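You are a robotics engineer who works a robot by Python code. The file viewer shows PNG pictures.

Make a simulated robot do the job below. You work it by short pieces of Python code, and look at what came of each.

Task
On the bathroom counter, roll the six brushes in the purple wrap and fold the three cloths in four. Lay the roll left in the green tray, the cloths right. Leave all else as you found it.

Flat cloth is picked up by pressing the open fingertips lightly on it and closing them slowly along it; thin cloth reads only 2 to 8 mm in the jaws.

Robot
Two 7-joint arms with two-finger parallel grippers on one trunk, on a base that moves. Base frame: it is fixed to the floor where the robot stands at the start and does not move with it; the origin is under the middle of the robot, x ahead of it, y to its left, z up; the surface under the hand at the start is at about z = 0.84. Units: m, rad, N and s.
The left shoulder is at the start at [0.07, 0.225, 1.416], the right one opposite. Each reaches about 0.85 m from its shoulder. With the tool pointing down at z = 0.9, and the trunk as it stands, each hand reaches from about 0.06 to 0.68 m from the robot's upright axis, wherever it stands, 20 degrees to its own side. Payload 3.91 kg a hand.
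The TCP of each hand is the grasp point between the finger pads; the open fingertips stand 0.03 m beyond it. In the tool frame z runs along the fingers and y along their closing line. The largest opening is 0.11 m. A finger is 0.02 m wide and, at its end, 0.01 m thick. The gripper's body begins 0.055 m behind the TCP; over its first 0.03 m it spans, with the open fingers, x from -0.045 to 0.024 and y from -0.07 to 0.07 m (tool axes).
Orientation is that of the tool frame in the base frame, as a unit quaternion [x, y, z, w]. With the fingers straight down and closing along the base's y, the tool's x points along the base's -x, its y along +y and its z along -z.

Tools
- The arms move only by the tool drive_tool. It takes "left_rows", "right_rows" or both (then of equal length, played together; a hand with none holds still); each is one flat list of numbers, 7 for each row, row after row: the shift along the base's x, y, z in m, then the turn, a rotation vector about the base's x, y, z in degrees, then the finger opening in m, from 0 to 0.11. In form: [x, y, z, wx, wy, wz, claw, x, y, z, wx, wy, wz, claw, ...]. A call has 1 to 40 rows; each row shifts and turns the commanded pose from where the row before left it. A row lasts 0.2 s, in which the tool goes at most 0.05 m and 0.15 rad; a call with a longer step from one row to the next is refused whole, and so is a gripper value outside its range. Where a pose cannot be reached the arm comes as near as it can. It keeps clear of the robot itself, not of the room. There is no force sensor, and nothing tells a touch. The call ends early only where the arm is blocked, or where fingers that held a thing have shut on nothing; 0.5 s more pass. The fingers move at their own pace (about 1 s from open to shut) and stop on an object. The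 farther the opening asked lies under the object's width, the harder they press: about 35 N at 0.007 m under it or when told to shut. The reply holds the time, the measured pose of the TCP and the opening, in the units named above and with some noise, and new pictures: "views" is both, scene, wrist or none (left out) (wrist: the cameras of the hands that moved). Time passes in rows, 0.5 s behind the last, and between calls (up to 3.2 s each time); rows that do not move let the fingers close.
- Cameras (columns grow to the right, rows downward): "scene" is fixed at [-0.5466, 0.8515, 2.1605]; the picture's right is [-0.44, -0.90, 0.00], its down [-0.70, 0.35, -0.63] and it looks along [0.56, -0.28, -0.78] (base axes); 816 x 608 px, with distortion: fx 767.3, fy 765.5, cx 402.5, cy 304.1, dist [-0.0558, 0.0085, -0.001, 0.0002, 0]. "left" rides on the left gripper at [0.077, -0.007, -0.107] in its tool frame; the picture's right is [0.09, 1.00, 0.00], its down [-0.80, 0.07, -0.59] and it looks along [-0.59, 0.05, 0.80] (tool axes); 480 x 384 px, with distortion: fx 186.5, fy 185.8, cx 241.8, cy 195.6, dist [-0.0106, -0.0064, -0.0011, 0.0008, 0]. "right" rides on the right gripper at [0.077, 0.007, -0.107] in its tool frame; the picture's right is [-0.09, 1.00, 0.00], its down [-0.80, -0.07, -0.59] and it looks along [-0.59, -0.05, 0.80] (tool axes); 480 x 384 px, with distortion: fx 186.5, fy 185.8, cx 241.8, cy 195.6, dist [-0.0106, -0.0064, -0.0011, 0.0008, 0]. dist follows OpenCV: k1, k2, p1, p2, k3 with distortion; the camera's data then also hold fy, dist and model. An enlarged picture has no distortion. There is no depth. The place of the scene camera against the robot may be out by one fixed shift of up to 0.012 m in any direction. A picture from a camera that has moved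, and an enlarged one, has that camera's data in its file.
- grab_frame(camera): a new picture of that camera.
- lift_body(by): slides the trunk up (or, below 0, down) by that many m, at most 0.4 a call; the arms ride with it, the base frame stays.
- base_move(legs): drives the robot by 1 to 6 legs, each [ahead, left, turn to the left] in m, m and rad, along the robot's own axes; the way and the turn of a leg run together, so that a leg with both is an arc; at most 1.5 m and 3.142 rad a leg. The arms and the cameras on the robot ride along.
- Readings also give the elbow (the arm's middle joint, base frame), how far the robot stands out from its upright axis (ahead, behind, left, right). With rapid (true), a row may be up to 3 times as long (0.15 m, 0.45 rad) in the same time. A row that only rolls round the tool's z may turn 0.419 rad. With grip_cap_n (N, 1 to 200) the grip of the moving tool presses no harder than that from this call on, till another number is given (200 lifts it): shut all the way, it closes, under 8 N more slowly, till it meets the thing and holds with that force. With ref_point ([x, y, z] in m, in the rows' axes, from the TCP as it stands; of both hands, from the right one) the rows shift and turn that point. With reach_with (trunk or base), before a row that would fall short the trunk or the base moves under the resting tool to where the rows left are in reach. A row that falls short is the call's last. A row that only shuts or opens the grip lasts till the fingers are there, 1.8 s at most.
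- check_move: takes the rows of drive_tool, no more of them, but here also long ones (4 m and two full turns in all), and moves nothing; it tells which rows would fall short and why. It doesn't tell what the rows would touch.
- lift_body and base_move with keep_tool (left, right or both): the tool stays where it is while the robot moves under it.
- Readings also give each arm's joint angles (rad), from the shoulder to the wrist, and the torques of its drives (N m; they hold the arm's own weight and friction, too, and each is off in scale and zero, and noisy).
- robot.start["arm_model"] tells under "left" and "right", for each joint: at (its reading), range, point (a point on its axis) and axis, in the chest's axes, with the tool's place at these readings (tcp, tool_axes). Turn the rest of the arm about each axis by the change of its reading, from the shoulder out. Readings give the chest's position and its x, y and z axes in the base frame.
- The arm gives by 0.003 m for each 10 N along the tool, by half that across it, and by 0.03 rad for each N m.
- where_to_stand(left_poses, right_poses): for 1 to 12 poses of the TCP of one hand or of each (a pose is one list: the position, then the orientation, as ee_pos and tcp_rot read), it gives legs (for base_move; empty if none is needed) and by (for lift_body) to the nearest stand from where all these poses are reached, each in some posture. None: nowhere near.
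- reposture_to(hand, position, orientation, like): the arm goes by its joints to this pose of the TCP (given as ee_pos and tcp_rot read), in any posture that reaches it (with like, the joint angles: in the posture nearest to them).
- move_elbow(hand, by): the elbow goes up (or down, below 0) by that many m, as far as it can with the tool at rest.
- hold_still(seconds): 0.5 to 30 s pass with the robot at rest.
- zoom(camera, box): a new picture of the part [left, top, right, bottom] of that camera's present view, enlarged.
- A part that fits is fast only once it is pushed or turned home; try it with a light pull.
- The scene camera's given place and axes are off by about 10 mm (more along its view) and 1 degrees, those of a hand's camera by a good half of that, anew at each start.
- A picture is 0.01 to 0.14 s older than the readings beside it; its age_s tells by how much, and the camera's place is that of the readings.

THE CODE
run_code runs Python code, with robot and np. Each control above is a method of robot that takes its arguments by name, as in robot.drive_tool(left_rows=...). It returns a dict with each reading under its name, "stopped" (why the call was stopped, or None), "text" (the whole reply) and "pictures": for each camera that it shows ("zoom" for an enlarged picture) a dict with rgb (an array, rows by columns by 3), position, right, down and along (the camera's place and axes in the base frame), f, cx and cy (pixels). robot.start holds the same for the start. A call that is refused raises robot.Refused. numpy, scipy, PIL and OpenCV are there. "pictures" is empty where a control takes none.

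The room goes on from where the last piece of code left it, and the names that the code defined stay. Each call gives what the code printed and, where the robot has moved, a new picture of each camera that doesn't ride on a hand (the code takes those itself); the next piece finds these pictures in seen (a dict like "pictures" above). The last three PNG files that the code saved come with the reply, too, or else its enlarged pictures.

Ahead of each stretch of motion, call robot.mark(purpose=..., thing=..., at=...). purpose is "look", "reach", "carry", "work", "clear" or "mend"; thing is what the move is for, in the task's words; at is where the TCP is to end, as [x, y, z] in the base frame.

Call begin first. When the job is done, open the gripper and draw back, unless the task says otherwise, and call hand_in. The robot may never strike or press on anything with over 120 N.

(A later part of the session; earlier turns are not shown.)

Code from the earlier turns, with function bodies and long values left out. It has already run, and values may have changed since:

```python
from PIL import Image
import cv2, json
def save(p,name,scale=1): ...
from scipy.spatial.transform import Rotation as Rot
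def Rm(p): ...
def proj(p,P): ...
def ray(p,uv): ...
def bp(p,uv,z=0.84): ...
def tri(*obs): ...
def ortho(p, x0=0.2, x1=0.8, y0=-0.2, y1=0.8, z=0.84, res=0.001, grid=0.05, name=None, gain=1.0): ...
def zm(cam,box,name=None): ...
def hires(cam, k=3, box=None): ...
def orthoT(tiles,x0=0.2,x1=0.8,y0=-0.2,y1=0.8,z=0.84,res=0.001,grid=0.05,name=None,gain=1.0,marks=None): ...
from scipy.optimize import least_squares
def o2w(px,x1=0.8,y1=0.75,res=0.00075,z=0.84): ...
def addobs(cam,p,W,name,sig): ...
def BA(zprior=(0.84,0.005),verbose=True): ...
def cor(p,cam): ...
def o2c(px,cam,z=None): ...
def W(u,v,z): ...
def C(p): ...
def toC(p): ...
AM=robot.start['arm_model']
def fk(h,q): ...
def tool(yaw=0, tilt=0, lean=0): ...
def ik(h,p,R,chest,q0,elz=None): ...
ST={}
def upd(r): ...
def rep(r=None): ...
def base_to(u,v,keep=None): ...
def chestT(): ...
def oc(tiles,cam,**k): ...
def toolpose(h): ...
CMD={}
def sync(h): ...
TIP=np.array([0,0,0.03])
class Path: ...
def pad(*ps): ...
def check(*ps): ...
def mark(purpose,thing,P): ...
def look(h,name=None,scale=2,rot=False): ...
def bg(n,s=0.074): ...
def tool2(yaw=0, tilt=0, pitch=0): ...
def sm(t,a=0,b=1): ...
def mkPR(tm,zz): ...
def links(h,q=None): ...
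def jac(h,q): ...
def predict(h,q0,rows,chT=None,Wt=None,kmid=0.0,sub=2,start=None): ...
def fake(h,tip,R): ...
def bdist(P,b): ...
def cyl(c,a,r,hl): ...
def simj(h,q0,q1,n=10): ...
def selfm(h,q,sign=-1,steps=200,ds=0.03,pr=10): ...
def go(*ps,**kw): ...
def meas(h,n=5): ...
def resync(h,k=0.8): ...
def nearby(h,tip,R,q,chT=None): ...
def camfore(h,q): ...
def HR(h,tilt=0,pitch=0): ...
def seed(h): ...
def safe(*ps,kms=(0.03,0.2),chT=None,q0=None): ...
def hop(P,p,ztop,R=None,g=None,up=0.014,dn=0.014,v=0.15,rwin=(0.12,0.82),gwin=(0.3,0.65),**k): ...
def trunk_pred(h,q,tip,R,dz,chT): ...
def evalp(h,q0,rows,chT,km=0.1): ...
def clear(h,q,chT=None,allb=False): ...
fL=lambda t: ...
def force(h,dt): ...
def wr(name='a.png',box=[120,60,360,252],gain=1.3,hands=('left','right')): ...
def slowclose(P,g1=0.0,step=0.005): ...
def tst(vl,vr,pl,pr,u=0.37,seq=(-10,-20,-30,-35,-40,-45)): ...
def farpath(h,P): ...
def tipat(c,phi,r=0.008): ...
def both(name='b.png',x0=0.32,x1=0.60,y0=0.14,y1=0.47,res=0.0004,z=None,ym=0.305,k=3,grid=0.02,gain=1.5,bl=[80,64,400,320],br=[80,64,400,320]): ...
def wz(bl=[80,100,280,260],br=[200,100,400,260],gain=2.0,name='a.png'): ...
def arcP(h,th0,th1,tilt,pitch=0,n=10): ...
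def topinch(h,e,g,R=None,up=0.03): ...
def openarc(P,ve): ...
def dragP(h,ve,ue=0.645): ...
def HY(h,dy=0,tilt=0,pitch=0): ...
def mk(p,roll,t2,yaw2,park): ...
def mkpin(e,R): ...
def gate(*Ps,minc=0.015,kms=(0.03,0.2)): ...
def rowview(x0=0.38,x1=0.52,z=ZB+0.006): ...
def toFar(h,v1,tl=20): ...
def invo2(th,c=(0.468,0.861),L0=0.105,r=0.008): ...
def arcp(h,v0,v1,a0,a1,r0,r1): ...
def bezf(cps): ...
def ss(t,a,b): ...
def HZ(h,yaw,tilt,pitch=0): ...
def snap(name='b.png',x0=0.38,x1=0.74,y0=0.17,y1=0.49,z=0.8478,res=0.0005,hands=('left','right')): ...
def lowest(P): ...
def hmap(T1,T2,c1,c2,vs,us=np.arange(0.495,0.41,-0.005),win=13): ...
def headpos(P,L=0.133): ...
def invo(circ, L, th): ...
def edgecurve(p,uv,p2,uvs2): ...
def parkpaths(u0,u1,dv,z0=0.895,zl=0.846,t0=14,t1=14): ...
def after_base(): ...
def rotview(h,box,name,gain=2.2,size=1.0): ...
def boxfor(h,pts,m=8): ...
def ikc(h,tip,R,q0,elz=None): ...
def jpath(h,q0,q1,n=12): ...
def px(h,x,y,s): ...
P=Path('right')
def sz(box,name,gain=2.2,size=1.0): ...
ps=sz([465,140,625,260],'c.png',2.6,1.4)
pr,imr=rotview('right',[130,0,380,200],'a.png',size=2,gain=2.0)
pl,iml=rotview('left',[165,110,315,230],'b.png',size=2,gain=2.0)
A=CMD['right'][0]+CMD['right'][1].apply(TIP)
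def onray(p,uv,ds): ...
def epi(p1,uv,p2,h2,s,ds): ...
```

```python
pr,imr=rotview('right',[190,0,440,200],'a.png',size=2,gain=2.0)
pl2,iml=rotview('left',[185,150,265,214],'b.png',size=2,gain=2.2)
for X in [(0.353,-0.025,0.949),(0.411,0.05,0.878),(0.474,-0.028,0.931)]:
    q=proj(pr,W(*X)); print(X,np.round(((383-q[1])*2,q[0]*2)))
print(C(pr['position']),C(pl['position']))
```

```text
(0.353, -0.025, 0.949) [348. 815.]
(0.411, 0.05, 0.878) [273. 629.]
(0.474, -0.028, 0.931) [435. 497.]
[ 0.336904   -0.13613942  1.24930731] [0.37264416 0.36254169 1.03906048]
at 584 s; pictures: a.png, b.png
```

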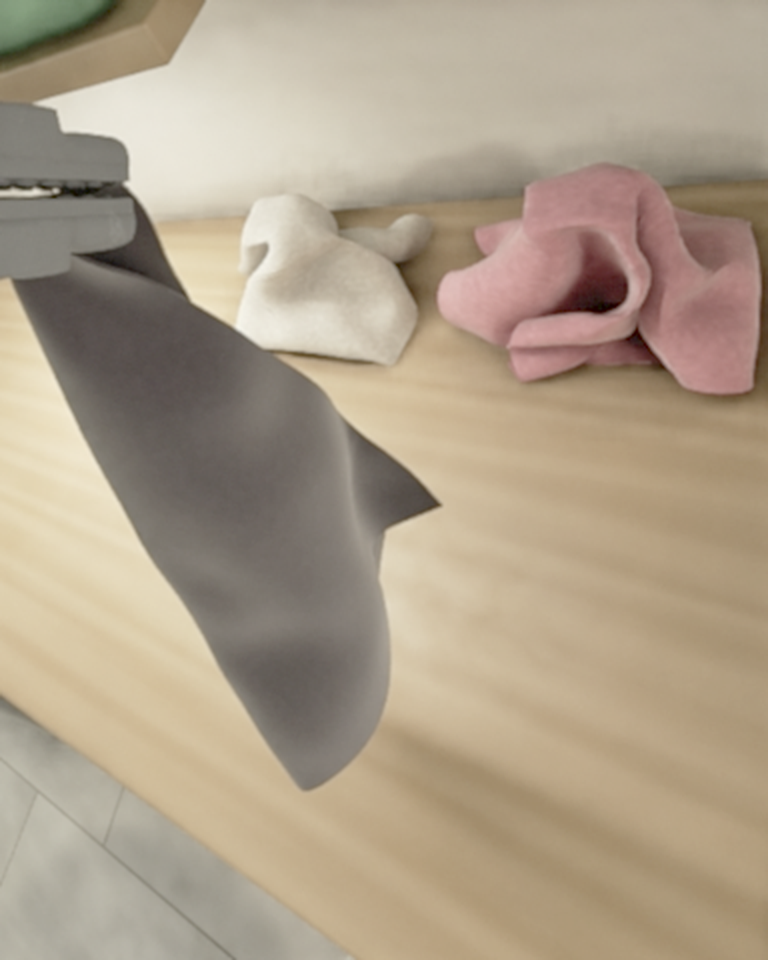

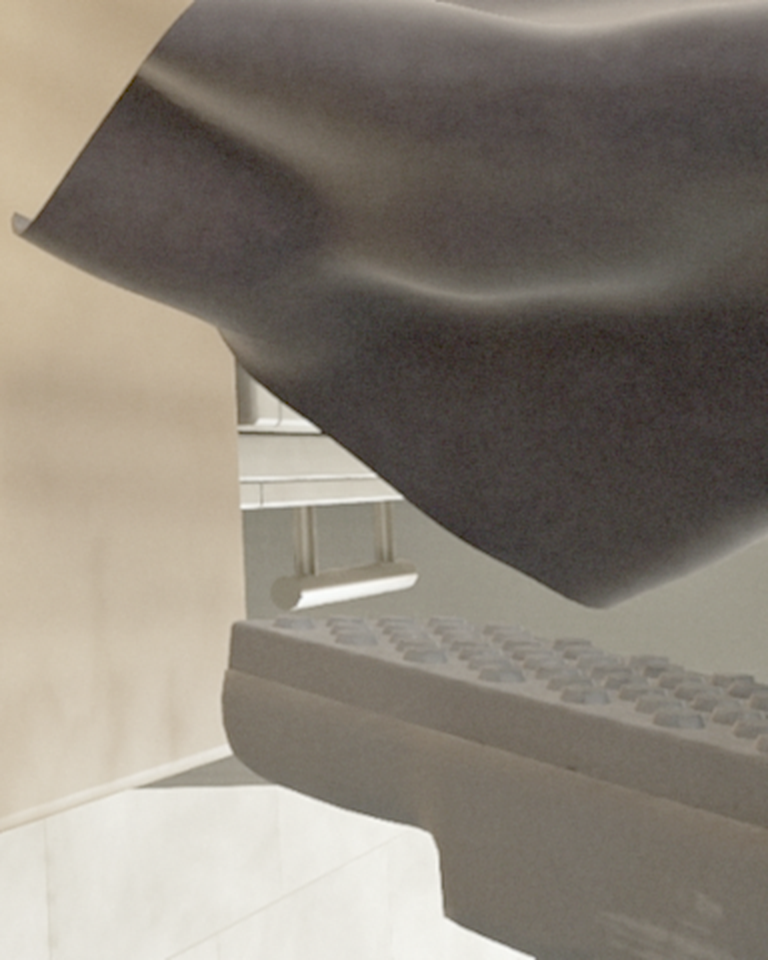

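```python
pr,imr=rotview('right',[235,30,335,110],'a.png',size=2,gain=2.2)
pl,iml=rotview('left',[235,135,315,199],'b.png',size=2,gain=2.2)
```

```text
at 584 s; pictures: a.png, b.png
```

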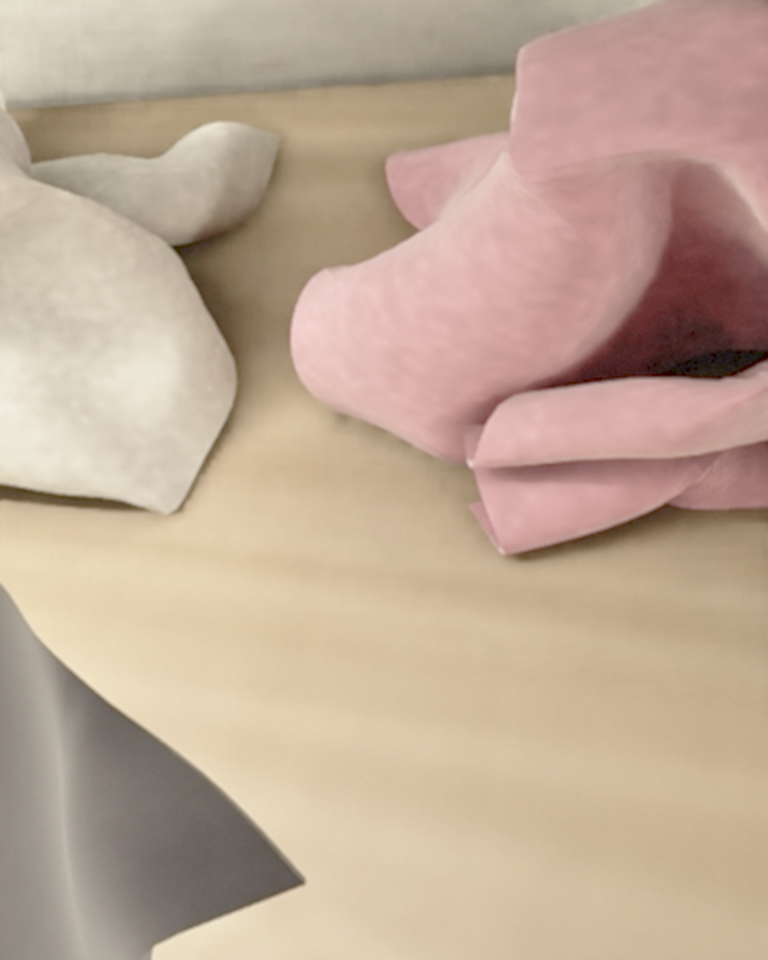

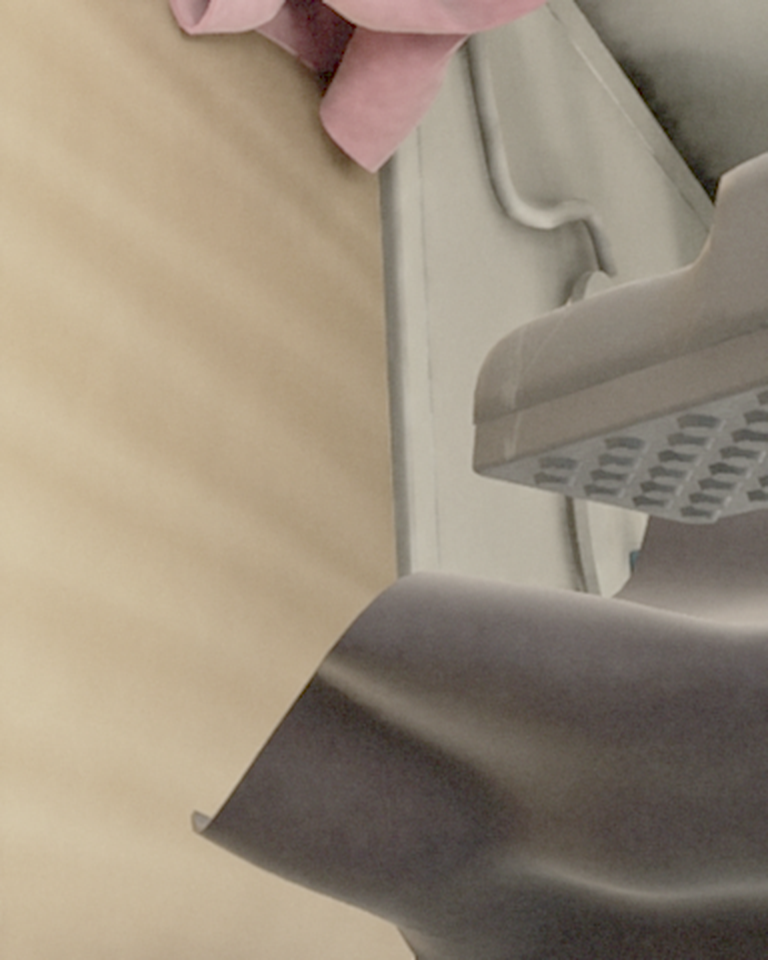

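```python
def toV(h,p,X,s):
    q=proj(p,X)
    return np.array(q*s if h=='scene' else ((q[1]*s,(479-q[0])*s) if h=='left' else ((383-q[1])*s,q[0]*s)))
def pv(h,xy,s): return (xy[0]/s,xy[1]/s) if h=='scene' else px(h,xy[0],xy[1],s)
def epi_draw(h1,p1,pts,s1,h2,p2,name,s2,ds=np.arange(0.25,0.45,0.01)):
    im=np.array(Image.open(name))
    for k,xy in enumerate(pts):
        d=ray(p1,pv(h1,xy,s1)); col=[(255,0,0),(0,255,0),(0,128,255),(255,255,0),(255,0,255)][k%5]
        for t in ds:
            q=toV(h2,p2,p1['position']+d*t,s2); cv2.circle(im,(int(q[0]),int(q[1])),2,col,-1)
            if abs(t*50-round(t*50))<1e-3: cv2.putText(im,'%.2f'%t,(int(q[0])+3,int(q[1])-3),0,0.4,col,1)
    Image.fromarray(im).save(name)
pts=[(303,882),(228,915),(152,947),(200,768),(100,697)]
epi_draw('right',pr,pts,2,'left',pl,'b.png',2)
for xy in pts: print(xy,[np.round(x,3).tolist() for x in onray(pr,pv('right',xy,2),[0.34,0.36,0.38])])
```

```text
(303, 882) [[0.462, -0.037, 0.949], [0.47, -0.031, 0.932], [0.477, -0.025, 0.914]]
(228, 915) [[0.454, -0.028, 0.949], [0.461, -0.022, 0.931], [0.468, -0.015, 0.914]]
(152, 947) [[0.446, -0.019, 0.95], [0.453, -0.012, 0.932], [0.459, -0.005, 0.914]]
(200, 768) [[0.473, -0.024, 0.959], [0.481, -0.017, 0.942], [0.489, -0.01, 0.924]]
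(100, 697) [[0.478, -0.01, 0.967], [0.486, -0.003, 0.95], [0.495, 0.005, 0.934]]
at 584 s; pictures: b.png
```

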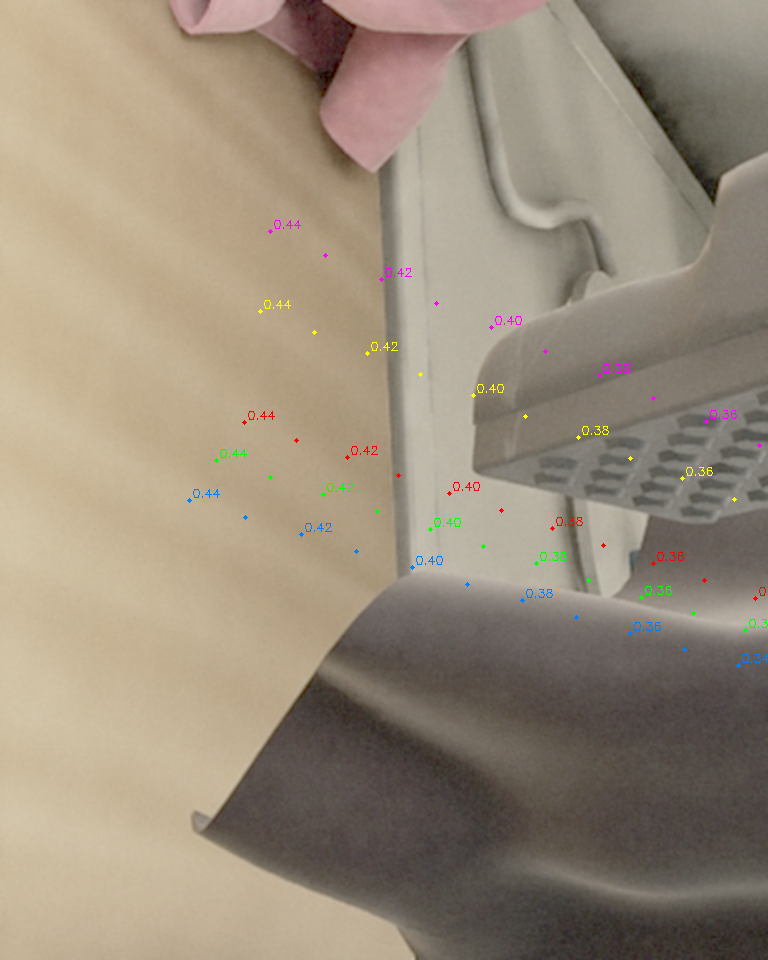

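```python
cT=chestT(); q0=np.array(ST['right_joint angles'])
for tip in [(0.40,0.02,1.17),(0.40,0.08,1.17),(0.36,0.06,1.17)]:
  for yaw,tilt,pitch in [(60,45,12),(75,45,12),(90,45,12),(75,45,-10),(90,45,-10),(75,30,0)]:
    P=Path('right'); P.line(tip,HZ('right',yaw,tilt,pitch),v=0.15)
    Q,s=evalp('right',q0,P.rows,cT,0.1); print(tip,yaw,tilt,pitch,s,np.round(Q[-1],2))
```

```text
(0.4, 0.02, 1.17) 60 45 12 err 0.085  cam 0.081 j6 -2.01..-1.76 |j5| 0.58 [ 0.49 -0.4   0.27  2.07  0.35 -2.01 -3.  ]
(0.4, 0.02, 1.17) 75 45 12 err 0.154  cam 0.081 j6 -2.01..-1.76 |j5| 0.58 [ 0.71 -0.4   0.54  1.94  0.05 -2.01 -3.  ]
(0.4, 0.02, 1.17) 90 45 12 err 0.213  cam 0.081 j6 -2.01..-1.76 |j5| 0.58 [ 0.99 -0.4   0.86  1.79 -0.26 -2.01 -3.  ]
(0.4, 0.02, 1.17) 75 45 -10 err 0.051  cam 0.081 j6 -2.01..-1.75 |j5| 0.60 [ 0.34 -0.4   0.15  2.22  0.33 -2.01 -3.  ]
(0.4, 0.02, 1.17) 90 45 -10 err 0.150  cam 0.081 j6 -2.01..-1.75 |j5| 0.57 [ 0.6  -0.4   0.48  2.13  0.03 -2.01 -3.  ]
(0.4, 0.02, 1.17) 75 30 0 err 0.323  cam 0.075 j6 -2.01..-1.77 |j5| 1.47 [ 1.88 -0.4   2.23  2.49 -1.47 -2.01 -2.74]
(0.4, 0.08, 1.17) 60 45 12 err 0.057  cam 0.081 j6 -2.01..-1.76 |j5| 0.59 [ 0.39 -0.4   0.02  2.06  0.52 -2.01 -2.99]
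(0.4, 0.08, 1.17) 75 45 12 err 0.124  cam 0.081 j6 -2.01..-1.76 |j5| 0.57 [ 0.56 -0.4   0.26  1.93  0.25 -2.01 -3.  ]
(0.4, 0.08, 1.17) 90 45 12 err 0.197  cam 0.081 j6 -2.01..-1.76 |j5| 0.57 [ 0.79 -0.4   0.55  1.8  -0.06 -2.01 -3.  ]
(0.4, 0.08, 1.17) 75 45 -10 err 0.017  cam 0.081 j6 -2.01..-1.74 |j5| 0.60 [ 0.25 -0.4  -0.11  2.2   0.47 -2.01 -3.  ]
(0.4, 0.08, 1.17) 90 45 -10 err 0.093  cam 0.081 j6 -2.01..-1.75 |j5| 0.62 [ 0.4  -0.4   0.14  2.11  0.23 -2.01 -3.  ]
(0.4, 0.08, 1.17) 75 30 0 err 0.459  cam 0.081 j6 -2.01..-1.74 |j5| 1.15 [-1.15 -0.4  -0.09  2.51  0.14 -1.74 -3.  ]
(0.36, 0.06, 1.17) 60 45 12 err 0.477  cam 0.080 j6 -2.01..-1.76 |j5| 1.47 [-0.79 -0.4   0.59  2.51 -1.47 -2.01 -1.86]
(0.36, 0.06, 1.17) 75 45 12 err 0.219  cam 0.081 j6 -2.01..-1.76 |j5| 1.10 [ 0.48 -0.4   0.24  2.1   0.26 -2.01 -3.  ]
(0.36, 0.06, 1.17) 90 45 12 err 0.315  cam 0.081 j6 -2.01..-1.76 |j5| 1.47 [ 0.75 -0.4   0.55  2.   -0.04 -2.01 -3.  ]
(0.36, 0.06, 1.17) 75 45 -10 err 0.022  cam 0.081 j6 -2.01..-1.75 |j5| 0.57 [ 0.15 -0.4  -0.11  2.35  0.44 -2.01 -3.  ]
(0.36, 0.06, 1.17) 90 45 -10 err 0.086  cam 0.081 j6 -2.01..-1.75 |j5| 0.62 [ 0.3  -0.4   0.1   2.26  0.28 -2.01 -3.  ]
(0.36, 0.06, 1.17) 75 30 0 err 0.594  cam 0.081 j6 -2.01..0.50 |j5| 1.47 [ 2.52  0.73 -2.42  2.16 -0.52  0.44  0.21]
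at 584 s; pictures: none, as the robot has not moved
```

```python
Qs=selfm('right',q0,+1,steps=150,ds=0.03,pr=10)
for qi in (len(Qs)//2,len(Qs)-5):
  print('---',np.round(Qs[qi],2))
  for tip in [(0.40,0.02,1.17)]:
    for yaw,tilt,pitch in [(60,45,12),(75,45,12),(90,45,12),(90,45,-10),(110,45,0)]:
      P=Path('right'); P.line(tip,HZ('right',yaw,tilt,pitch),v=0.15)
      Q,s=evalp('right',Qs[qi],P.rows,cT,0.1); print(tip,yaw,tilt,pitch,s,np.round(Q[-1],2))
```

```text
0 [ 0.16  0.06 -0.26  2.39  0.62 -1.75 -1.94] el [ 0.057 -0.116  1.047] 0.123 ('body', 'shelf')
10 [ 0.22  0.18 -0.35  2.38  0.86 -1.77 -2.03] el [ 0.073 -0.149  1.055] 0.123 ('body', 'shelf')
20 [ 0.29  0.3  -0.44  2.36  1.09 -1.81 -2.11] el [ 0.091 -0.182  1.068] 0.123 ('body', 'shelf')
30 [ 0.39  0.42 -0.55  2.34  1.31 -1.86 -2.17] el [ 0.11  -0.214  1.088] 0.123 ('body', 'shelf')
38 [ 0.47  0.51 -0.65  2.33  1.47 -1.9  -2.21] el [ 0.126 -0.238  1.109] 0.123 ('body', 'shelf')
--- [ 0.29  0.28 -0.43  2.36  1.07 -1.81 -2.1 ]
(0.4, 0.02, 1.17) 60 45 12 err 0.085  cam 0.081 j6 -2.01..-1.82 |j5| 1.03 [ 0.49 -0.4   0.27  2.07  0.35 -2.01 -3.  ]
(0.4, 0.02, 1.17) 75 45 12 err 0.154  cam 0.081 j6 -2.01..-1.82 |j5| 1.03 [ 0.71 -0.4   0.54  1.94  0.05 -2.01 -3.  ]
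(0.4, 0.02, 1.17) 90 45 12 err 0.213  cam 0.081 j6 -2.01..-1.82 |j5| 1.03 [ 0.99 -0.4   0.86  1.79 -0.26 -2.01 -3.  ]
(0.4, 0.02, 1.17) 90 45 -10 err 0.150  cam 0.081 j6 -2.01..-1.80 |j5| 1.03 [ 0.6  -0.4   0.48  2.13  0.03 -2.01 -3.  ]
(0.4, 0.02, 1.17) 110 45 0 err 0.291  cam 0.081 j6 -2.01..-1.81 |j5| 1.03 [ 1.4  -0.4   1.43  1.82 -0.68 -2.01 -3.  ]
--- [ 0.43  0.46 -0.6   2.34  1.39 -1.88 -2.19]
(0.4, 0.02, 1.17) 60 45 12 err 0.085  cam 0.081 j6 -2.01..-1.89 |j5| 1.36 [ 0.49 -0.4   0.27  2.07  0.35 -2.01 -3.  ]
(0.4, 0.02, 1.17) 75 45 12 err 0.154  cam 0.081 j6 -2.01..-1.89 |j5| 1.36 [ 0.71 -0.4   0.54  1.94  0.05 -2.01 -3.  ]
(0.4, 0.02, 1.17) 90 45 12 err 0.213  cam 0.081 j6 -2.01..-1.89 |j5| 1.36 [ 0.99 -0.4   0.86  1.79 -0.26 -2.01 -3.  ]
(0.4, 0.02, 1.17) 90 45 -10 err 0.150  cam 0.081 j6 -2.01..-1.87 |j5| 1.36 [ 0.6  -0.4   0.48  2.13  0.03 -2.01 -3.  ]
(0.4, 0.02, 1.17) 110 45 0 err 0.291  cam 0.081 j6 -2.01..-1.88 |j5| 1.36 [ 1.4  -0.4   1.43  1.82 -0.68 -2.01 -3.  ]
at 584 s; pictures: none, as the robot has not moved
```

```python
rng=np.random.default_rng(0); lo,hi=np.array(AM['right']['range']).T
def allik(h,tip,R,n=25):
    lo,hi=np.array(AM[h]['range']).T; out=[]
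    for i in range(n):
        q,e1,e2,pts=ikc(h,tip,R,lo+(hi-lo)*rng.random(7))
        if e1<0.002 and e2<0.5: out.append((q,pts))
    return out
for yaw,tilt,pitch in [(100,45,12),(120,45,12)]:
    print(yaw,tilt,pitch)
    for q,pts in allik('right',(0.39,0.0,1.17),HZ('right',yaw,tilt,pitch),20):
        c=clear('right',q); print('  ',np.round(q,2),'el',np.round(pts[3],2),'%.3f'%c[0],c[1:],'cam %.3f'%camfore('right',q))
```

```text
100 45 12
   [-0.76  2.56  0.36  1.68  0.11  1.18 -0.16] el [ 0.18 -0.26  1.51] 0.059 ('body', 'shelf') cam 0.081
   [-0.86  2.43  0.63  1.66 -0.41  1.17 -0.48] el [ 0.18 -0.29  1.48] 0.059 ('body', 'shelf') cam 0.081
   [ 1.69  0.81 -1.57  1.47 -1.46  0.86 -1.07] el [ 0.21 -0.31  1.37] 0.059 ('body', 'shelf') cam 0.081
   [ 1.69  0.81 -1.57  1.47 -1.46  0.86 -1.07] el [ 0.21 -0.31  1.37] 0.059 ('body', 'shelf') cam 0.081
   [-0.76  2.56  0.36  1.68  0.11  1.18 -0.16] el [ 0.18 -0.26  1.51] 0.059 ('body', 'shelf') cam 0.081
   [-0.76  2.56  0.36  1.68  0.11  1.18 -0.16] el [ 0.18 -0.26  1.51] 0.059 ('body', 'shelf') cam 0.081
   [ 1.69  0.81 -1.57  1.47 -1.46  0.86 -1.07] el [ 0.21 -0.31  1.37] 0.059 ('body', 'shelf') cam 0.081
120 45 12
   [ 2.22  0.45 -2.56  1.45 -0.51  1.43 -0.85] el [ 0.22 -0.23  1.49] 0.019 ('body', 'shelf') cam 0.081
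   [ 2.17  0.45 -2.47  1.4  -0.79  1.42 -1.07] el [ 0.23 -0.22  1.48] 0.019 ('body', 'shelf') cam 0.081
at 584 s; pictures: none, as the robot has not moved
```

```python
def RZX(z,x):
    z=np.array(z,float); z/=np.linalg.norm(z); x=np.array(x,float); x=x-z*(x@z); x/=np.linalg.norm(x); return Rot.from_matrix(np.c_[x,np.cross(z,x),z])
for z,x in [((0,0.77,-0.64),(0,0.64,0.77)),((0.3,0.75,-0.55),(0.3,0.4,0.8)),((0.4,0.8,-0.4),(0.2,0.3,0.9)),((0.5,0.7,-0.4),(0.5,0,0.8))]:
    R=RZX(z,x); print(z,x,'angle from now %.0f'%np.degrees((R*CMD['right'][1].inv()).magnitude()))
    S=allik('right',(0.40,0.0,1.17),R,20); seen_=[]
    for q,pts in S:
        if any(np.abs(q-s).max()<0.15 for s in seen_): continue
        seen_.append(q); c=clear('right',q); print('  ',np.round(q,2),'el',np.round(pts[3],2),'%.3f'%c[0],c[1:],'cam %.3f'%camfore('right',q))
```

```text
(0, 0.77, -0.64) (0, 0.64, 0.77) angle from now 157
   [ 2.01  1.12 -2.03  1.88 -0.7   0.73 -2.07] el [ 0.13 -0.37  1.39] 0.065 ('body', 'shelf') cam 0.081
   [ 2.37  0.98 -2.56  1.91 -0.3   0.8  -1.88] el [ 0.12 -0.35  1.46] 0.065 ('body', 'shelf') cam 0.081
   [-0.59  2.56  0.07  1.9   0.47  0.78 -1.5 ] el [ 0.15 -0.27  1.54] 0.065 ('body', 'shelf') cam 0.081
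   [-0.74  2.18  0.54  1.91 -0.26  0.8  -1.85] el [ 0.12 -0.34  1.46] 0.065 ('body', 'shelf') cam 0.081
   [ 0.99  0.94 -0.66  1.76 -1.46  0.41 -2.37] el [ 0.16 -0.34  1.25] 0.065 ('body', 'shelf') cam 0.081
   [ 2.25  1.05 -2.36  1.9  -0.48  0.78 -1.96] el [ 0.12 -0.36  1.43] 0.065 ('body', 'shelf') cam 0.081
(0.3, 0.75, -0.55) (0.3, 0.4, 0.8) angle from now 131
   [-0.49  2.11  0.22  2.16 -0.03  0.41 -1.45] el [ 0.08 -0.36  1.47] 0.099 ('body', 'shelf') cam 0.081
   [ 1.14  1.34 -1.09  2.12 -0.76  0.32 -1.73] el [ 0.07 -0.39  1.31] 0.099 ('body', 'shelf') cam 0.081
   [-0.46  2.56 -0.1   2.14  0.55  0.37 -1.22] el [ 0.12 -0.27  1.55] 0.099 ('body', 'shelf') cam 0.081
   [ 1.71  1.37 -1.72  2.14 -0.61  0.35 -1.67] el [ 0.07 -0.39  1.35] 0.099 ('body', 'shelf') cam 0.081
   [ 0.47  0.79 -0.06  2.04 -1.46  0.04 -1.94] el [ 0.1  -0.31  1.16] 0.099 ('body', 'shelf') cam 0.081
   [ 2.05  1.34 -2.11  2.14 -0.51  0.37 -1.64] el [ 0.07 -0.39  1.37] 0.099 ('body', 'shelf') cam 0.081
   [ 1.57  1.37 -1.57  2.13 -0.64  0.35 -1.69] el [ 0.07 -0.39  1.34] 0.099 ('body', 'shelf') cam 0.081
(0.4, 0.8, -0.4) (0.2, 0.3, 0.9) angle from now 131
   [ 0.88  1.45 -1.02  2.19 -0.43  0.3  -1.82] el [ 0.04 -0.4   1.31] 0.112 ('body', 'shelf') cam 0.081
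   [ 0.19  0.85  0.05  2.14 -1.16  0.1  -2.07] el [ 0.05 -0.33  1.15] 0.112 ('body', 'shelf') cam 0.081
   [ 0.32  1.32 -0.36  2.18 -0.63  0.26 -1.89] el [ 0.03 -0.39  1.27] 0.112 ('body', 'shelf') cam 0.081
   [ 1.77  1.46 -1.95  2.2  -0.32  0.31 -1.78] el [ 0.04 -0.4   1.34] 0.112 ('body', 'shelf') cam 0.081
   [ 1.23  1.47 -1.38  2.19 -0.38  0.3  -1.8 ] el [ 0.04 -0.4   1.33] 0.112 ('body', 'shelf') cam 0.081
   [ 2.32  1.4  -2.56  2.2  -0.2   0.32 -1.73] el [ 0.05 -0.4   1.37] 0.112 ('body', 'shelf') cam 0.081
   [ 1.61  1.47 -1.79  2.2  -0.34  0.31 -1.79] el [ 0.04 -0.4   1.34] 0.112 ('body', 'shelf') cam 0.081
(0.5, 0.7, -0.4) (0.5, 0, 0.8) angle from now 103
   [-0.54  1.77  0.27  2.3  -0.13  0.11 -1.24] el [ 0.04 -0.4   1.38] 0.134 ('body', 'shelf') cam 0.081
   [ 0.92  1.5  -1.08  2.3  -0.37  0.09 -1.32] el [ 0.03 -0.4   1.32] 0.134 ('body', 'shelf') cam 0.081
   [-0.5   2.56 -0.2   2.28  0.73  0.03 -0.93] el [ 0.13 -0.27  1.55] 0.134 ('body', 'shelf') cam 0.081
   [ 0.46  1.46 -0.6   2.3  -0.43  0.09 -1.34] el [ 0.02 -0.4   1.31] 0.134 ('body', 'shelf') cam 0.081
   [ 0.17  0.49  0.25  2.22 -1.46 -0.21 -1.64] el [ 0.05 -0.25  1.08] 0.134 ('body', 'shelf') cam 0.081
   [ 0.23  1.39 -0.32  2.29 -0.51  0.07 -1.37] el [ 0.02 -0.4   1.29] 0.134 ('body', 'shelf') cam 0.081
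   [ 1.72  1.5  -1.91  2.3  -0.31  0.1  -1.3 ] el [ 0.03 -0.4   1.34] 0.134 ('body', 'shelf') cam 0.081
   [ 0.07  1.06 -0.    2.27 -0.86  0.   -1.49] el [ 0.02 -0.37  1.2 ] 0.134 ('body', 'shelf') cam 0.081
at 584 s; pictures: none, as the robot has not moved
```

```python
Rt=RZX((0.25,0.77,-0.58),(0.25,0.47,0.8)); tipt=(0.40,0.02,1.17)
qt,e1,e2,pts=ikc('right',tipt,Rt,[0.6,1.15,-0.45,2.1,-0.95,0.25,-1.85],1.26); print(np.round(qt,2),e1,e2,pts[3])
jpath('right',q0,qt,9)
for km in (0.03,0.1,0.3):
    P=Path('right'); P.line(tipt,Rt,v=0.15)
    Q,s=evalp('right',q0,P.rows,cT,km); print(km,s)
for q in Q[::2]: print(np.round(q,2))
check(P)
```

```text
[ 0.83  1.14 -0.66  2.07 -1.03  0.26 -1.87] 9.7145716627695e-08 3.099903424264979e-05 [ 0.10169327 -0.37017174  1.25886305]
0.00 tip [ 0.422 -0.033  1.171] el [ 0.06 -0.11  1.05] 0.123 ('body', 'shelf') cam 0.081
0.12 tip [ 0.472 -0.043  1.226] el [ 0.08 -0.15  1.06] 0.121 ('body', 'shelf') cam 0.081
0.25 tip [ 0.504 -0.024  1.284] el [ 0.1  -0.19  1.07] 0.102 ('body', 'shelf') cam 0.081
0.38 tip [0.516 0.017 1.324] el [ 0.12 -0.23  1.1 ] 0.080 ('body', 'shelf') cam 0.081
0.50 tip [0.512 0.062 1.331] el [ 0.13 -0.26  1.13] 0.071 ('body', 'shelf') cam 0.081
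0.62 tip [0.496 0.095 1.306] el [ 0.13 -0.3   1.16] 0.059 ('body', 'shelf') cam 0.081
0.75 tip [0.472 0.099 1.259] el [ 0.13 -0.32  1.19] 0.043 ('body', 'shelf') cam 0.081
0.88 tip [0.44  0.072 1.208] el [ 0.12 -0.35  1.23] 0.058 ('body', 'shelf') cam 0.081
1.00 tip [0.4  0.02 1.17] el [ 0.1  -0.37  1.26] 0.077 ('body', 'shelf') cam 0.081
0.03 err 0.431  cam 0.032 j6 -2.01..-1.64 |j5| 1.47
0.1 err 0.733  cam 0.081 j6 -2.01..-1.65 |j5| 1.30
0.3 err 0.373  cam 0.081 j6 -1.93..0.67 |j5| 1.47
[ 0.13 -0.01 -0.23  2.39  0.53 -1.72 -1.98]
[ 0.04 -0.28 -0.11  2.42  0.4  -1.64 -2.37]
[ 0.06 -0.4  -0.1   2.42  0.7  -1.66 -3.  ]
[ 0.08 -0.4  -0.02  2.44  0.52 -1.72 -3.  ]
[ 0.1  -0.4   0.03  2.44  0.39 -1.76 -3.  ]
[ 0.14 -0.4   0.09  2.44  0.26 -1.78 -3.  ]
[ 0.19 -0.4   0.17  2.43  0.1  -1.78 -3.  ]
[ 0.33 -0.4   0.33  2.42 -0.18 -1.77 -3.  ]
[ 0.31 -0.4   0.27  2.43 -0.04 -1.83 -3.  ]
[2.83 0.96 2.57 1.89 1.47 0.67 0.04]
19 rows: right hand would fall short: row 5, 6, 7, 8, 9, 10, 11, 12, 13, 14, 15, 16, 17, 18, 19 (row 5: the arm would meet the robot's body; short by 0.002 m and 0.14 rad; another posture of the arm reaches the last pose; with reach_with the robot looks for a place from which the rows are in reach)
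at 584 s; pictures: scene
```

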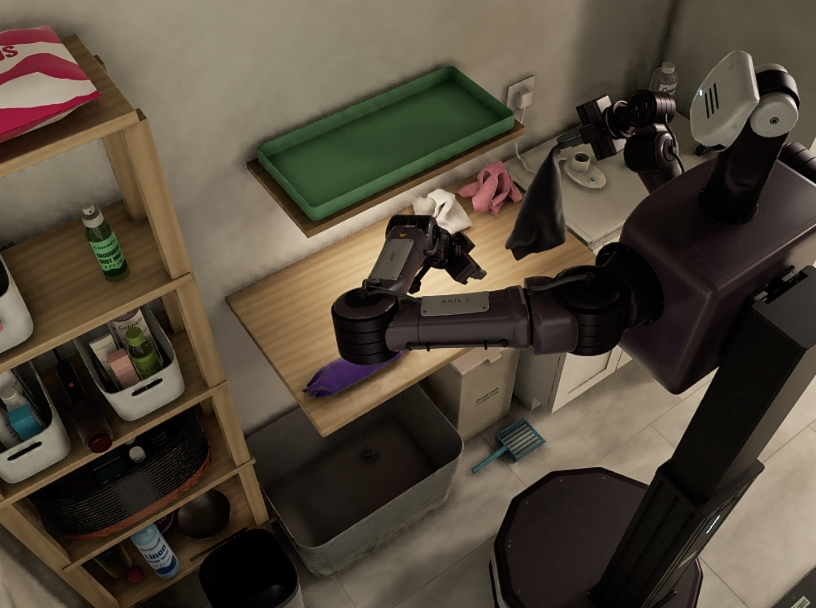

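```python
from scipy.spatial.transform import Slerp, RotationSpline
def rbez(Rs):
    def f(t):
        Q=list(Rs)
        while len(Q)>1: Q=[Rot.from_rotvec((b*a.inv()).as_rotvec()*t)*a for a,b in zip(Q[:-1],Q[1:])]
        return Q[0]
    return f
R0=CMD['right'][1]; res=[]
for (tl,pt,yw) in [(80,25,0),(95,30,0),(95,45,0),(110,30,0),(110,45,-10),(95,30,20)]:
  for zc in (1.05,1.15):
    R1=HZ('right',yw,tl,pt)
    P=Path('right'); P.curve(bezf([P.p,(0.45,0.0,zc),(0.42,0.02,zc),tipt]),Rt,fR=rbez([R0,R1,R1,Rt]),v=0.2)
    out=[]
    for km in (0.03,0.2):
        Q,s=evalp('right',q0,P.rows,cT,km); out.append(s)
    print(tl,pt,yw,zc,len(P.rows),out,np.round(Q[-1],2))
```

```text
80 25 0 1.05 20 ['err 0.065  cam 0.081 j6 -1.62..0.08 |j5| 1.43', 'err 0.053  cam 0.081 j6 -1.62..0.25 |j5| 1.47'] [ 0.81  1.13 -0.64  2.06 -1.05  0.25 -1.87]
80 25 0 1.15 20 ['err 0.136  cam 0.081 j6 -1.65..0.07 |j5| 1.43', 'err 0.123  cam 0.081 j6 -1.65..0.24 |j5| 1.20'] [ 0.79  1.11 -0.61  2.06 -1.07  0.24 -1.88]
95 30 0 1.05 21 ['err 0.055  cam 0.081 j6 -1.63..0.08 |j5| 1.42', 'err 0.057  cam 0.081 j6 -1.63..0.28 |j5| 1.32'] [ 0.83  1.13 -0.65  2.06 -1.04  0.26 -1.87]
95 30 0 1.15 21 ['err 0.158  cam 0.081 j6 -1.66..0.08 |j5| 1.42', 'err 0.084  cam 0.081 j6 -1.66..0.28 |j5| 1.16'] [ 0.82  1.13 -0.65  2.06 -1.04  0.25 -1.87]
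95 45 0 1.05 21 ['err 0.481  cam 0.081 j6 -2.01..-1.52 |j5| 1.47', 'err 0.428  cam 0.081 j6 -2.01..0.61 |j5| 1.47'] [ 2.97  1.03  2.57  2.42 -0.12  0.45 -1.42]
95 45 0 1.15 21 ['err 0.492  cam 0.081 j6 -2.01..0.48 |j5| 1.47', 'err 0.675  cam 0.081 j6 -2.01..0.06 |j5| 1.47'] [ 2.39 -0.22  2.57  2.    1.47  0.05 -0.94]
110 30 0 1.05 22 ['err 0.049  cam 0.081 j6 -1.64..0.19 |j5| 1.43', 'err 0.374  cam 0.076 j6 -2.01..-1.14 |j5| 1.47'] [ 2.57 -0.4  -2.57  2.31 -1.47 -2.01  2.67]
110 30 0 1.15 22 ['err 0.067  cam 0.081 j6 -1.66..0.13 |j5| 1.43', 'err 0.074  cam 0.081 j6 -1.65..0.34 |j5| 1.03'] [ 0.83  1.14 -0.66  2.07 -1.03  0.26 -1.87]
110 45 -10 1.05 21 ['err 0.047  cam 0.081 j6 -1.64..0.16 |j5| 1.43', 'err 0.048  cam 0.081 j6 -1.64..0.37 |j5| 1.03'] [ 0.83  1.14 -0.66  2.07 -1.03  0.26 -1.87]
110 45 -10 1.15 21 ['err 0.047  cam 0.081 j6 -1.66..0.10 |j5| 1.42', 'err 0.048  cam 0.081 j6 -1.66..0.33 |j5| 1.10'] [ 0.82  1.13 -0.65  2.06 -1.04  0.25 -1.87]
95 30 20 1.05 21 ['err 0.601  cam 0.081 j6 -2.01..0.72 |j5| 1.47', 'err 0.468  cam 0.081 j6 -2.01..0.36 |j5| 1.47'] [ 2.39 -0.22  2.57  2.    1.47  0.05 -0.94]
95 30 20 1.15 21 ['err 0.672  cam 0.055 j6 -2.01..1.28 |j5| 1.47', 'err 0.504 shel -0.012(fore,r18) wall 0.059(body,r19) cam 0.022 j6 -2.01..2.01 |j5| 1.47'] [ 2.97  2.57 -2.57  2.51  1.47 -1.88 -3.  ]
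at 584 s; pictures: none, as the robot has not moved
```

```python
def jway(h,qa,qb,tipf,n=24,wq=None,bump=None):
    ch,Rc=chestT(); lo,hi=np.array(AM[h]['range']).T; Q=[]; wq=np.array([1,1,1,1,3,3,3.]) if wq is None else np.array(wq,float)
    q=np.array(qa,float)
    for t in np.linspace(0,1,n):
        qr=np.array(qa)+(np.array(qb)-np.array(qa))*t
        if bump is not None: qr=qr+np.array(bump)*4*t*(1-t)
        def f(q):
            a,b,_,_=fk(h,q); return np.r_[(Rc@(a+b@TIP)+ch-tipf(t))*300,(q-qr)*wq,20*max(0,q[3]-2.42)]
        q=least_squares(f,np.clip(q,lo+0.02,hi-0.02),bounds=(lo+0.01,hi-0.01)).x; Q.append(q)
    Rs=Rot.from_matrix([Rc@fk(h,q)[1] for q in Q]); return Q,Rs
def via_joints(P,qa,qb,Rend,tipf,g=None,v=0.2,**k):
    Q,Rs=jway(P.h,qa,qb,tipf,**k); sl=Slerp(np.linspace(0,1,len(Q)),Rs)
    e0=(P.R*Rs[0].inv()).as_rotvec(); e1=(Rend*Rs[-1].inv()).as_rotvec()
    P.curve(tipf,Rend,g,v=v,fR=lambda t:Rot.from_rotvec(e0*(1-t)+e1*t)*sl(t)); return Q
P=Path('right'); tipf=bezf([P.p,(0.46,-0.02,1.12),(0.44,0.02,1.12),tipt])
Qj=via_joints(P,q0,qt,Rt,tipf)
for q in Qj[::3]: print(np.round(q,2))
for p,R,g in P.rows[::2]: M=R.as_matrix(); print(np.round(p,3),'z',M[:,2].round(2),'x',M[:,0].round(2))
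gate(P)
```

```text
[ 0.17  0.04 -0.26  2.38  0.6  -1.75 -1.93]
[ 0.07  0.22 -0.35  2.38  0.38 -1.5  -1.92]
[ 0.    0.44 -0.4   2.39  0.17 -1.25 -1.91]
[ 0.    0.73 -0.42  2.39 -0.04 -0.99 -1.9 ]
[ 0.17  1.06 -0.5   2.37 -0.27 -0.73 -1.9 ]
[ 0.39  1.2  -0.58  2.32 -0.49 -0.45 -1.89]
[ 0.57  1.22 -0.62  2.25 -0.7  -0.18 -1.88]
[ 0.73  1.18 -0.64  2.15 -0.9   0.09 -1.87]
[ 0.427 -0.029  1.167] z [ 0.7   0.19 -0.69] x [ 0.17 -0.98 -0.09]
[ 0.434 -0.026  1.156] z [ 0.76  0.11 -0.64] x [ 0.26 -0.96  0.14]
[ 0.439 -0.022  1.147] z [ 0.81  0.08 -0.57] x [ 0.34 -0.87  0.36]
[ 0.442 -0.017  1.141] z [ 0.86  0.09 -0.5 ] x [ 0.4  -0.72  0.56]
[ 0.443 -0.012  1.136] z [ 0.89  0.14 -0.44] x [ 0.44 -0.53  0.73]
[ 0.443 -0.007  1.134] z [ 0.89  0.21 -0.4 ] x [ 0.45 -0.3   0.84]
[ 0.441 -0.003  1.133] z [ 0.87  0.3  -0.39] x [ 0.42 -0.05  0.9 ]
[0.438 0.002 1.133] z [ 0.82  0.4  -0.41] x [0.37 0.18 0.91]
[0.432 0.009 1.137] z [ 0.71  0.52 -0.46] x [0.29 0.38 0.88]
[0.42  0.016 1.147] z [ 0.53  0.66 -0.54] x [0.24 0.49 0.84]
[0.404 0.02  1.165] z [ 0.31  0.75 -0.58] x [0.26 0.52 0.81]
right 22 err 0.000  cam 0.081 j6 -1.71..0.16 |j5| 1.26 end [ 0.64  0.96 -0.36  2.04 -1.26  0.16 -1.94]
right 22 err 0.000  cam 0.081 j6 -1.70..0.27 |j5| 1.00 end [ 0.87  1.16 -0.72  2.07 -1.    0.27 -1.86]
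22 rows: every row is in reach
at 584 s; pictures: scene
```

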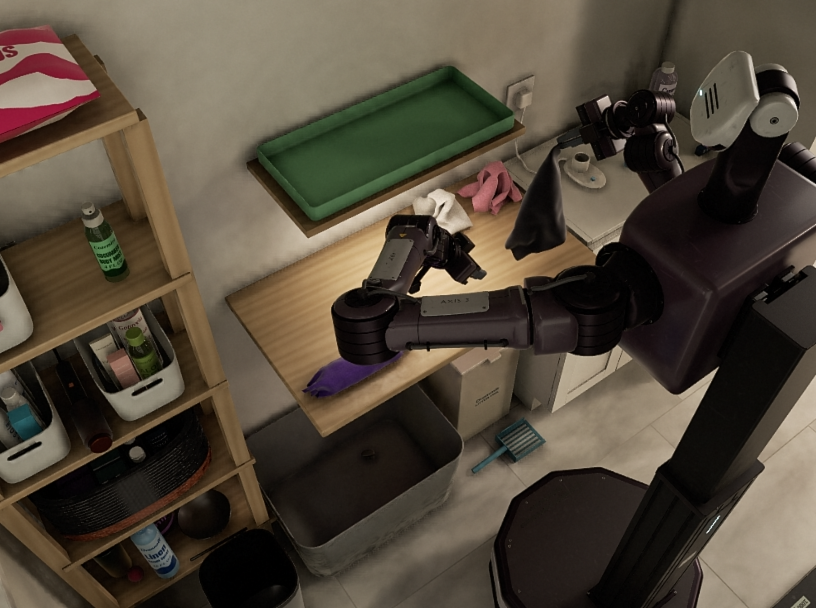

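```python
P=Path('right'); tipf=bezf([P.p,(0.46,-0.02,1.15),(0.44,0.02,1.15),tipt])
Qj=via_joints(P,q0,qt,Rt,tipf)
if gate(P):
    mark('work','grey cloth: turn its free corner to the left hand',P)
    go(P)
    ps=sz(boxfor('scene',[(0.40,0.02,1.2),(0.42,0.16,0.84),(0.42,-0.12,0.84)],15),'c.png',2.6,1.3)
    pr,imr=rotview('right',[100,0,400,240],'a.png',size=1.6,gain=2.0)
    pl,iml=rotview('left',[140,90,340,250],'b.png',size=1.6,gain=2.0)
```

```text
right 22 err 0.000  cam 0.081 j6 -1.71..0.16 |j5| 1.26 end [ 0.64  0.96 -0.37  2.04 -1.26  0.16 -1.94]
right 22 err 0.000  cam 0.081 j6 -1.70..0.27 |j5| 1.01 end [ 0.87  1.16 -0.71  2.07 -1.01  0.27 -1.86]
22 rows: every row is in reach
["right joints allow a turn about the tool's z of: [4.887, -1.047]"]
right tip [0.4007 0.0197 1.1695] err mm [ 0.7 -0.4 -0.6] deg [0.4 0.2 0. ] g 0.0024 el [ 0.11 -0.33  1.19] q [ 0.59  0.9  -0.27  2.04 -1.33  0.13 -1.95]
rows 22 chest z 1.3398 clock 589.3 wall 19s 19:58
right clear 0.081 ('body', 'shelf')
at 590 s; pictures: scene, c.png, a.png, b.png
```

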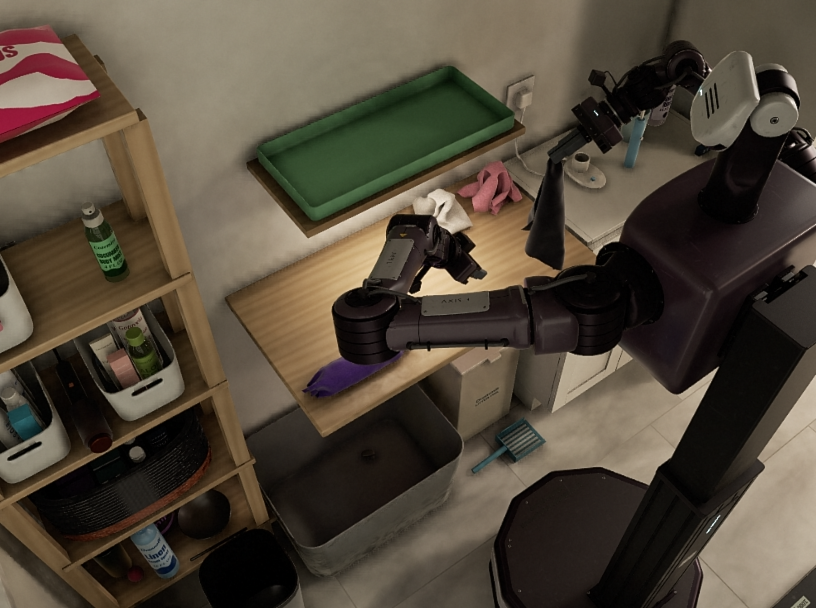

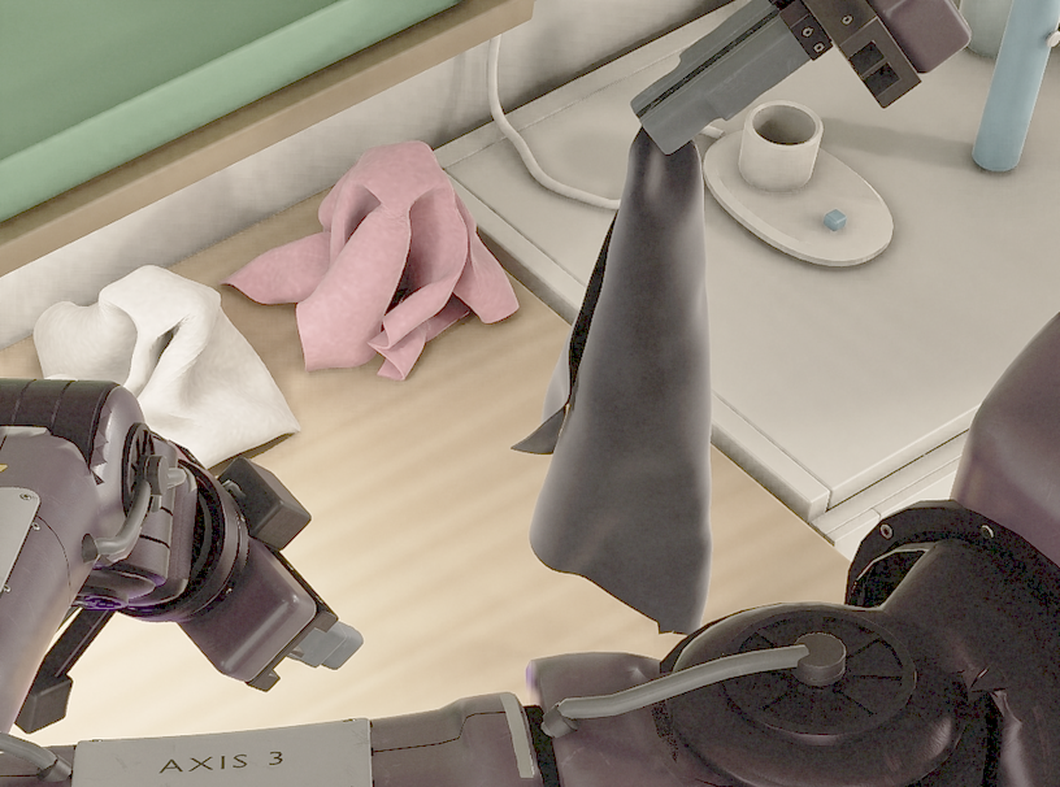

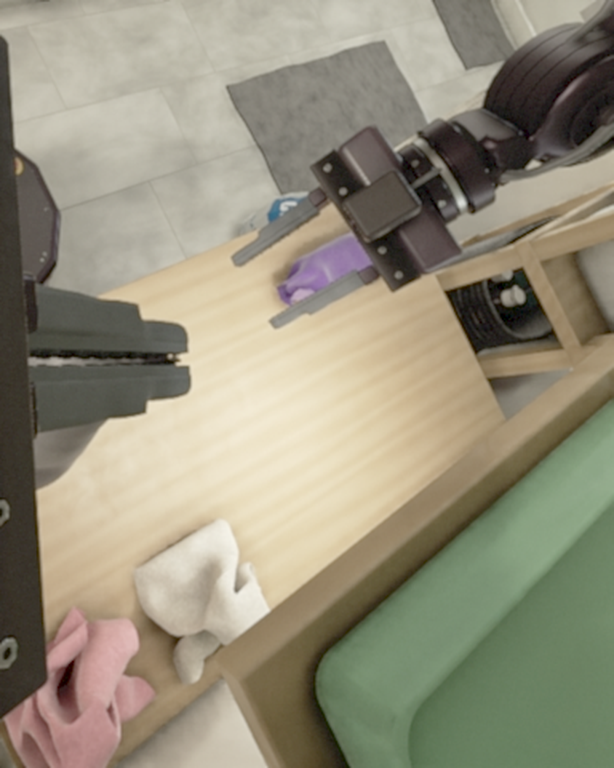

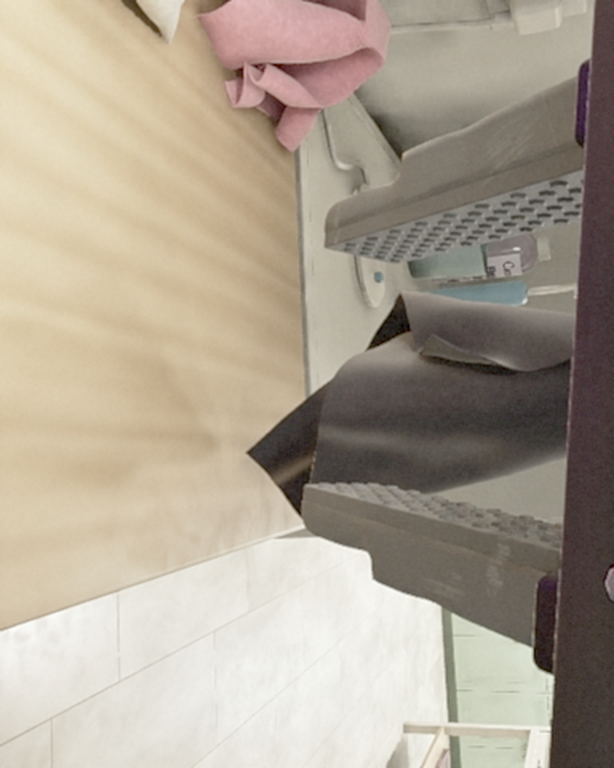

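```python
ps=sz([490,140,610,230],'c.png',3.0,1.4)
ps2=sz([490,195,600,277],'a.png',3.0,1.4)
pl,iml=rotview('left',[195,145,305,233],'b.png',size=2,gain=2.4)
```

```text
at 593 s; pictures: c.png, a.png, b.png
```

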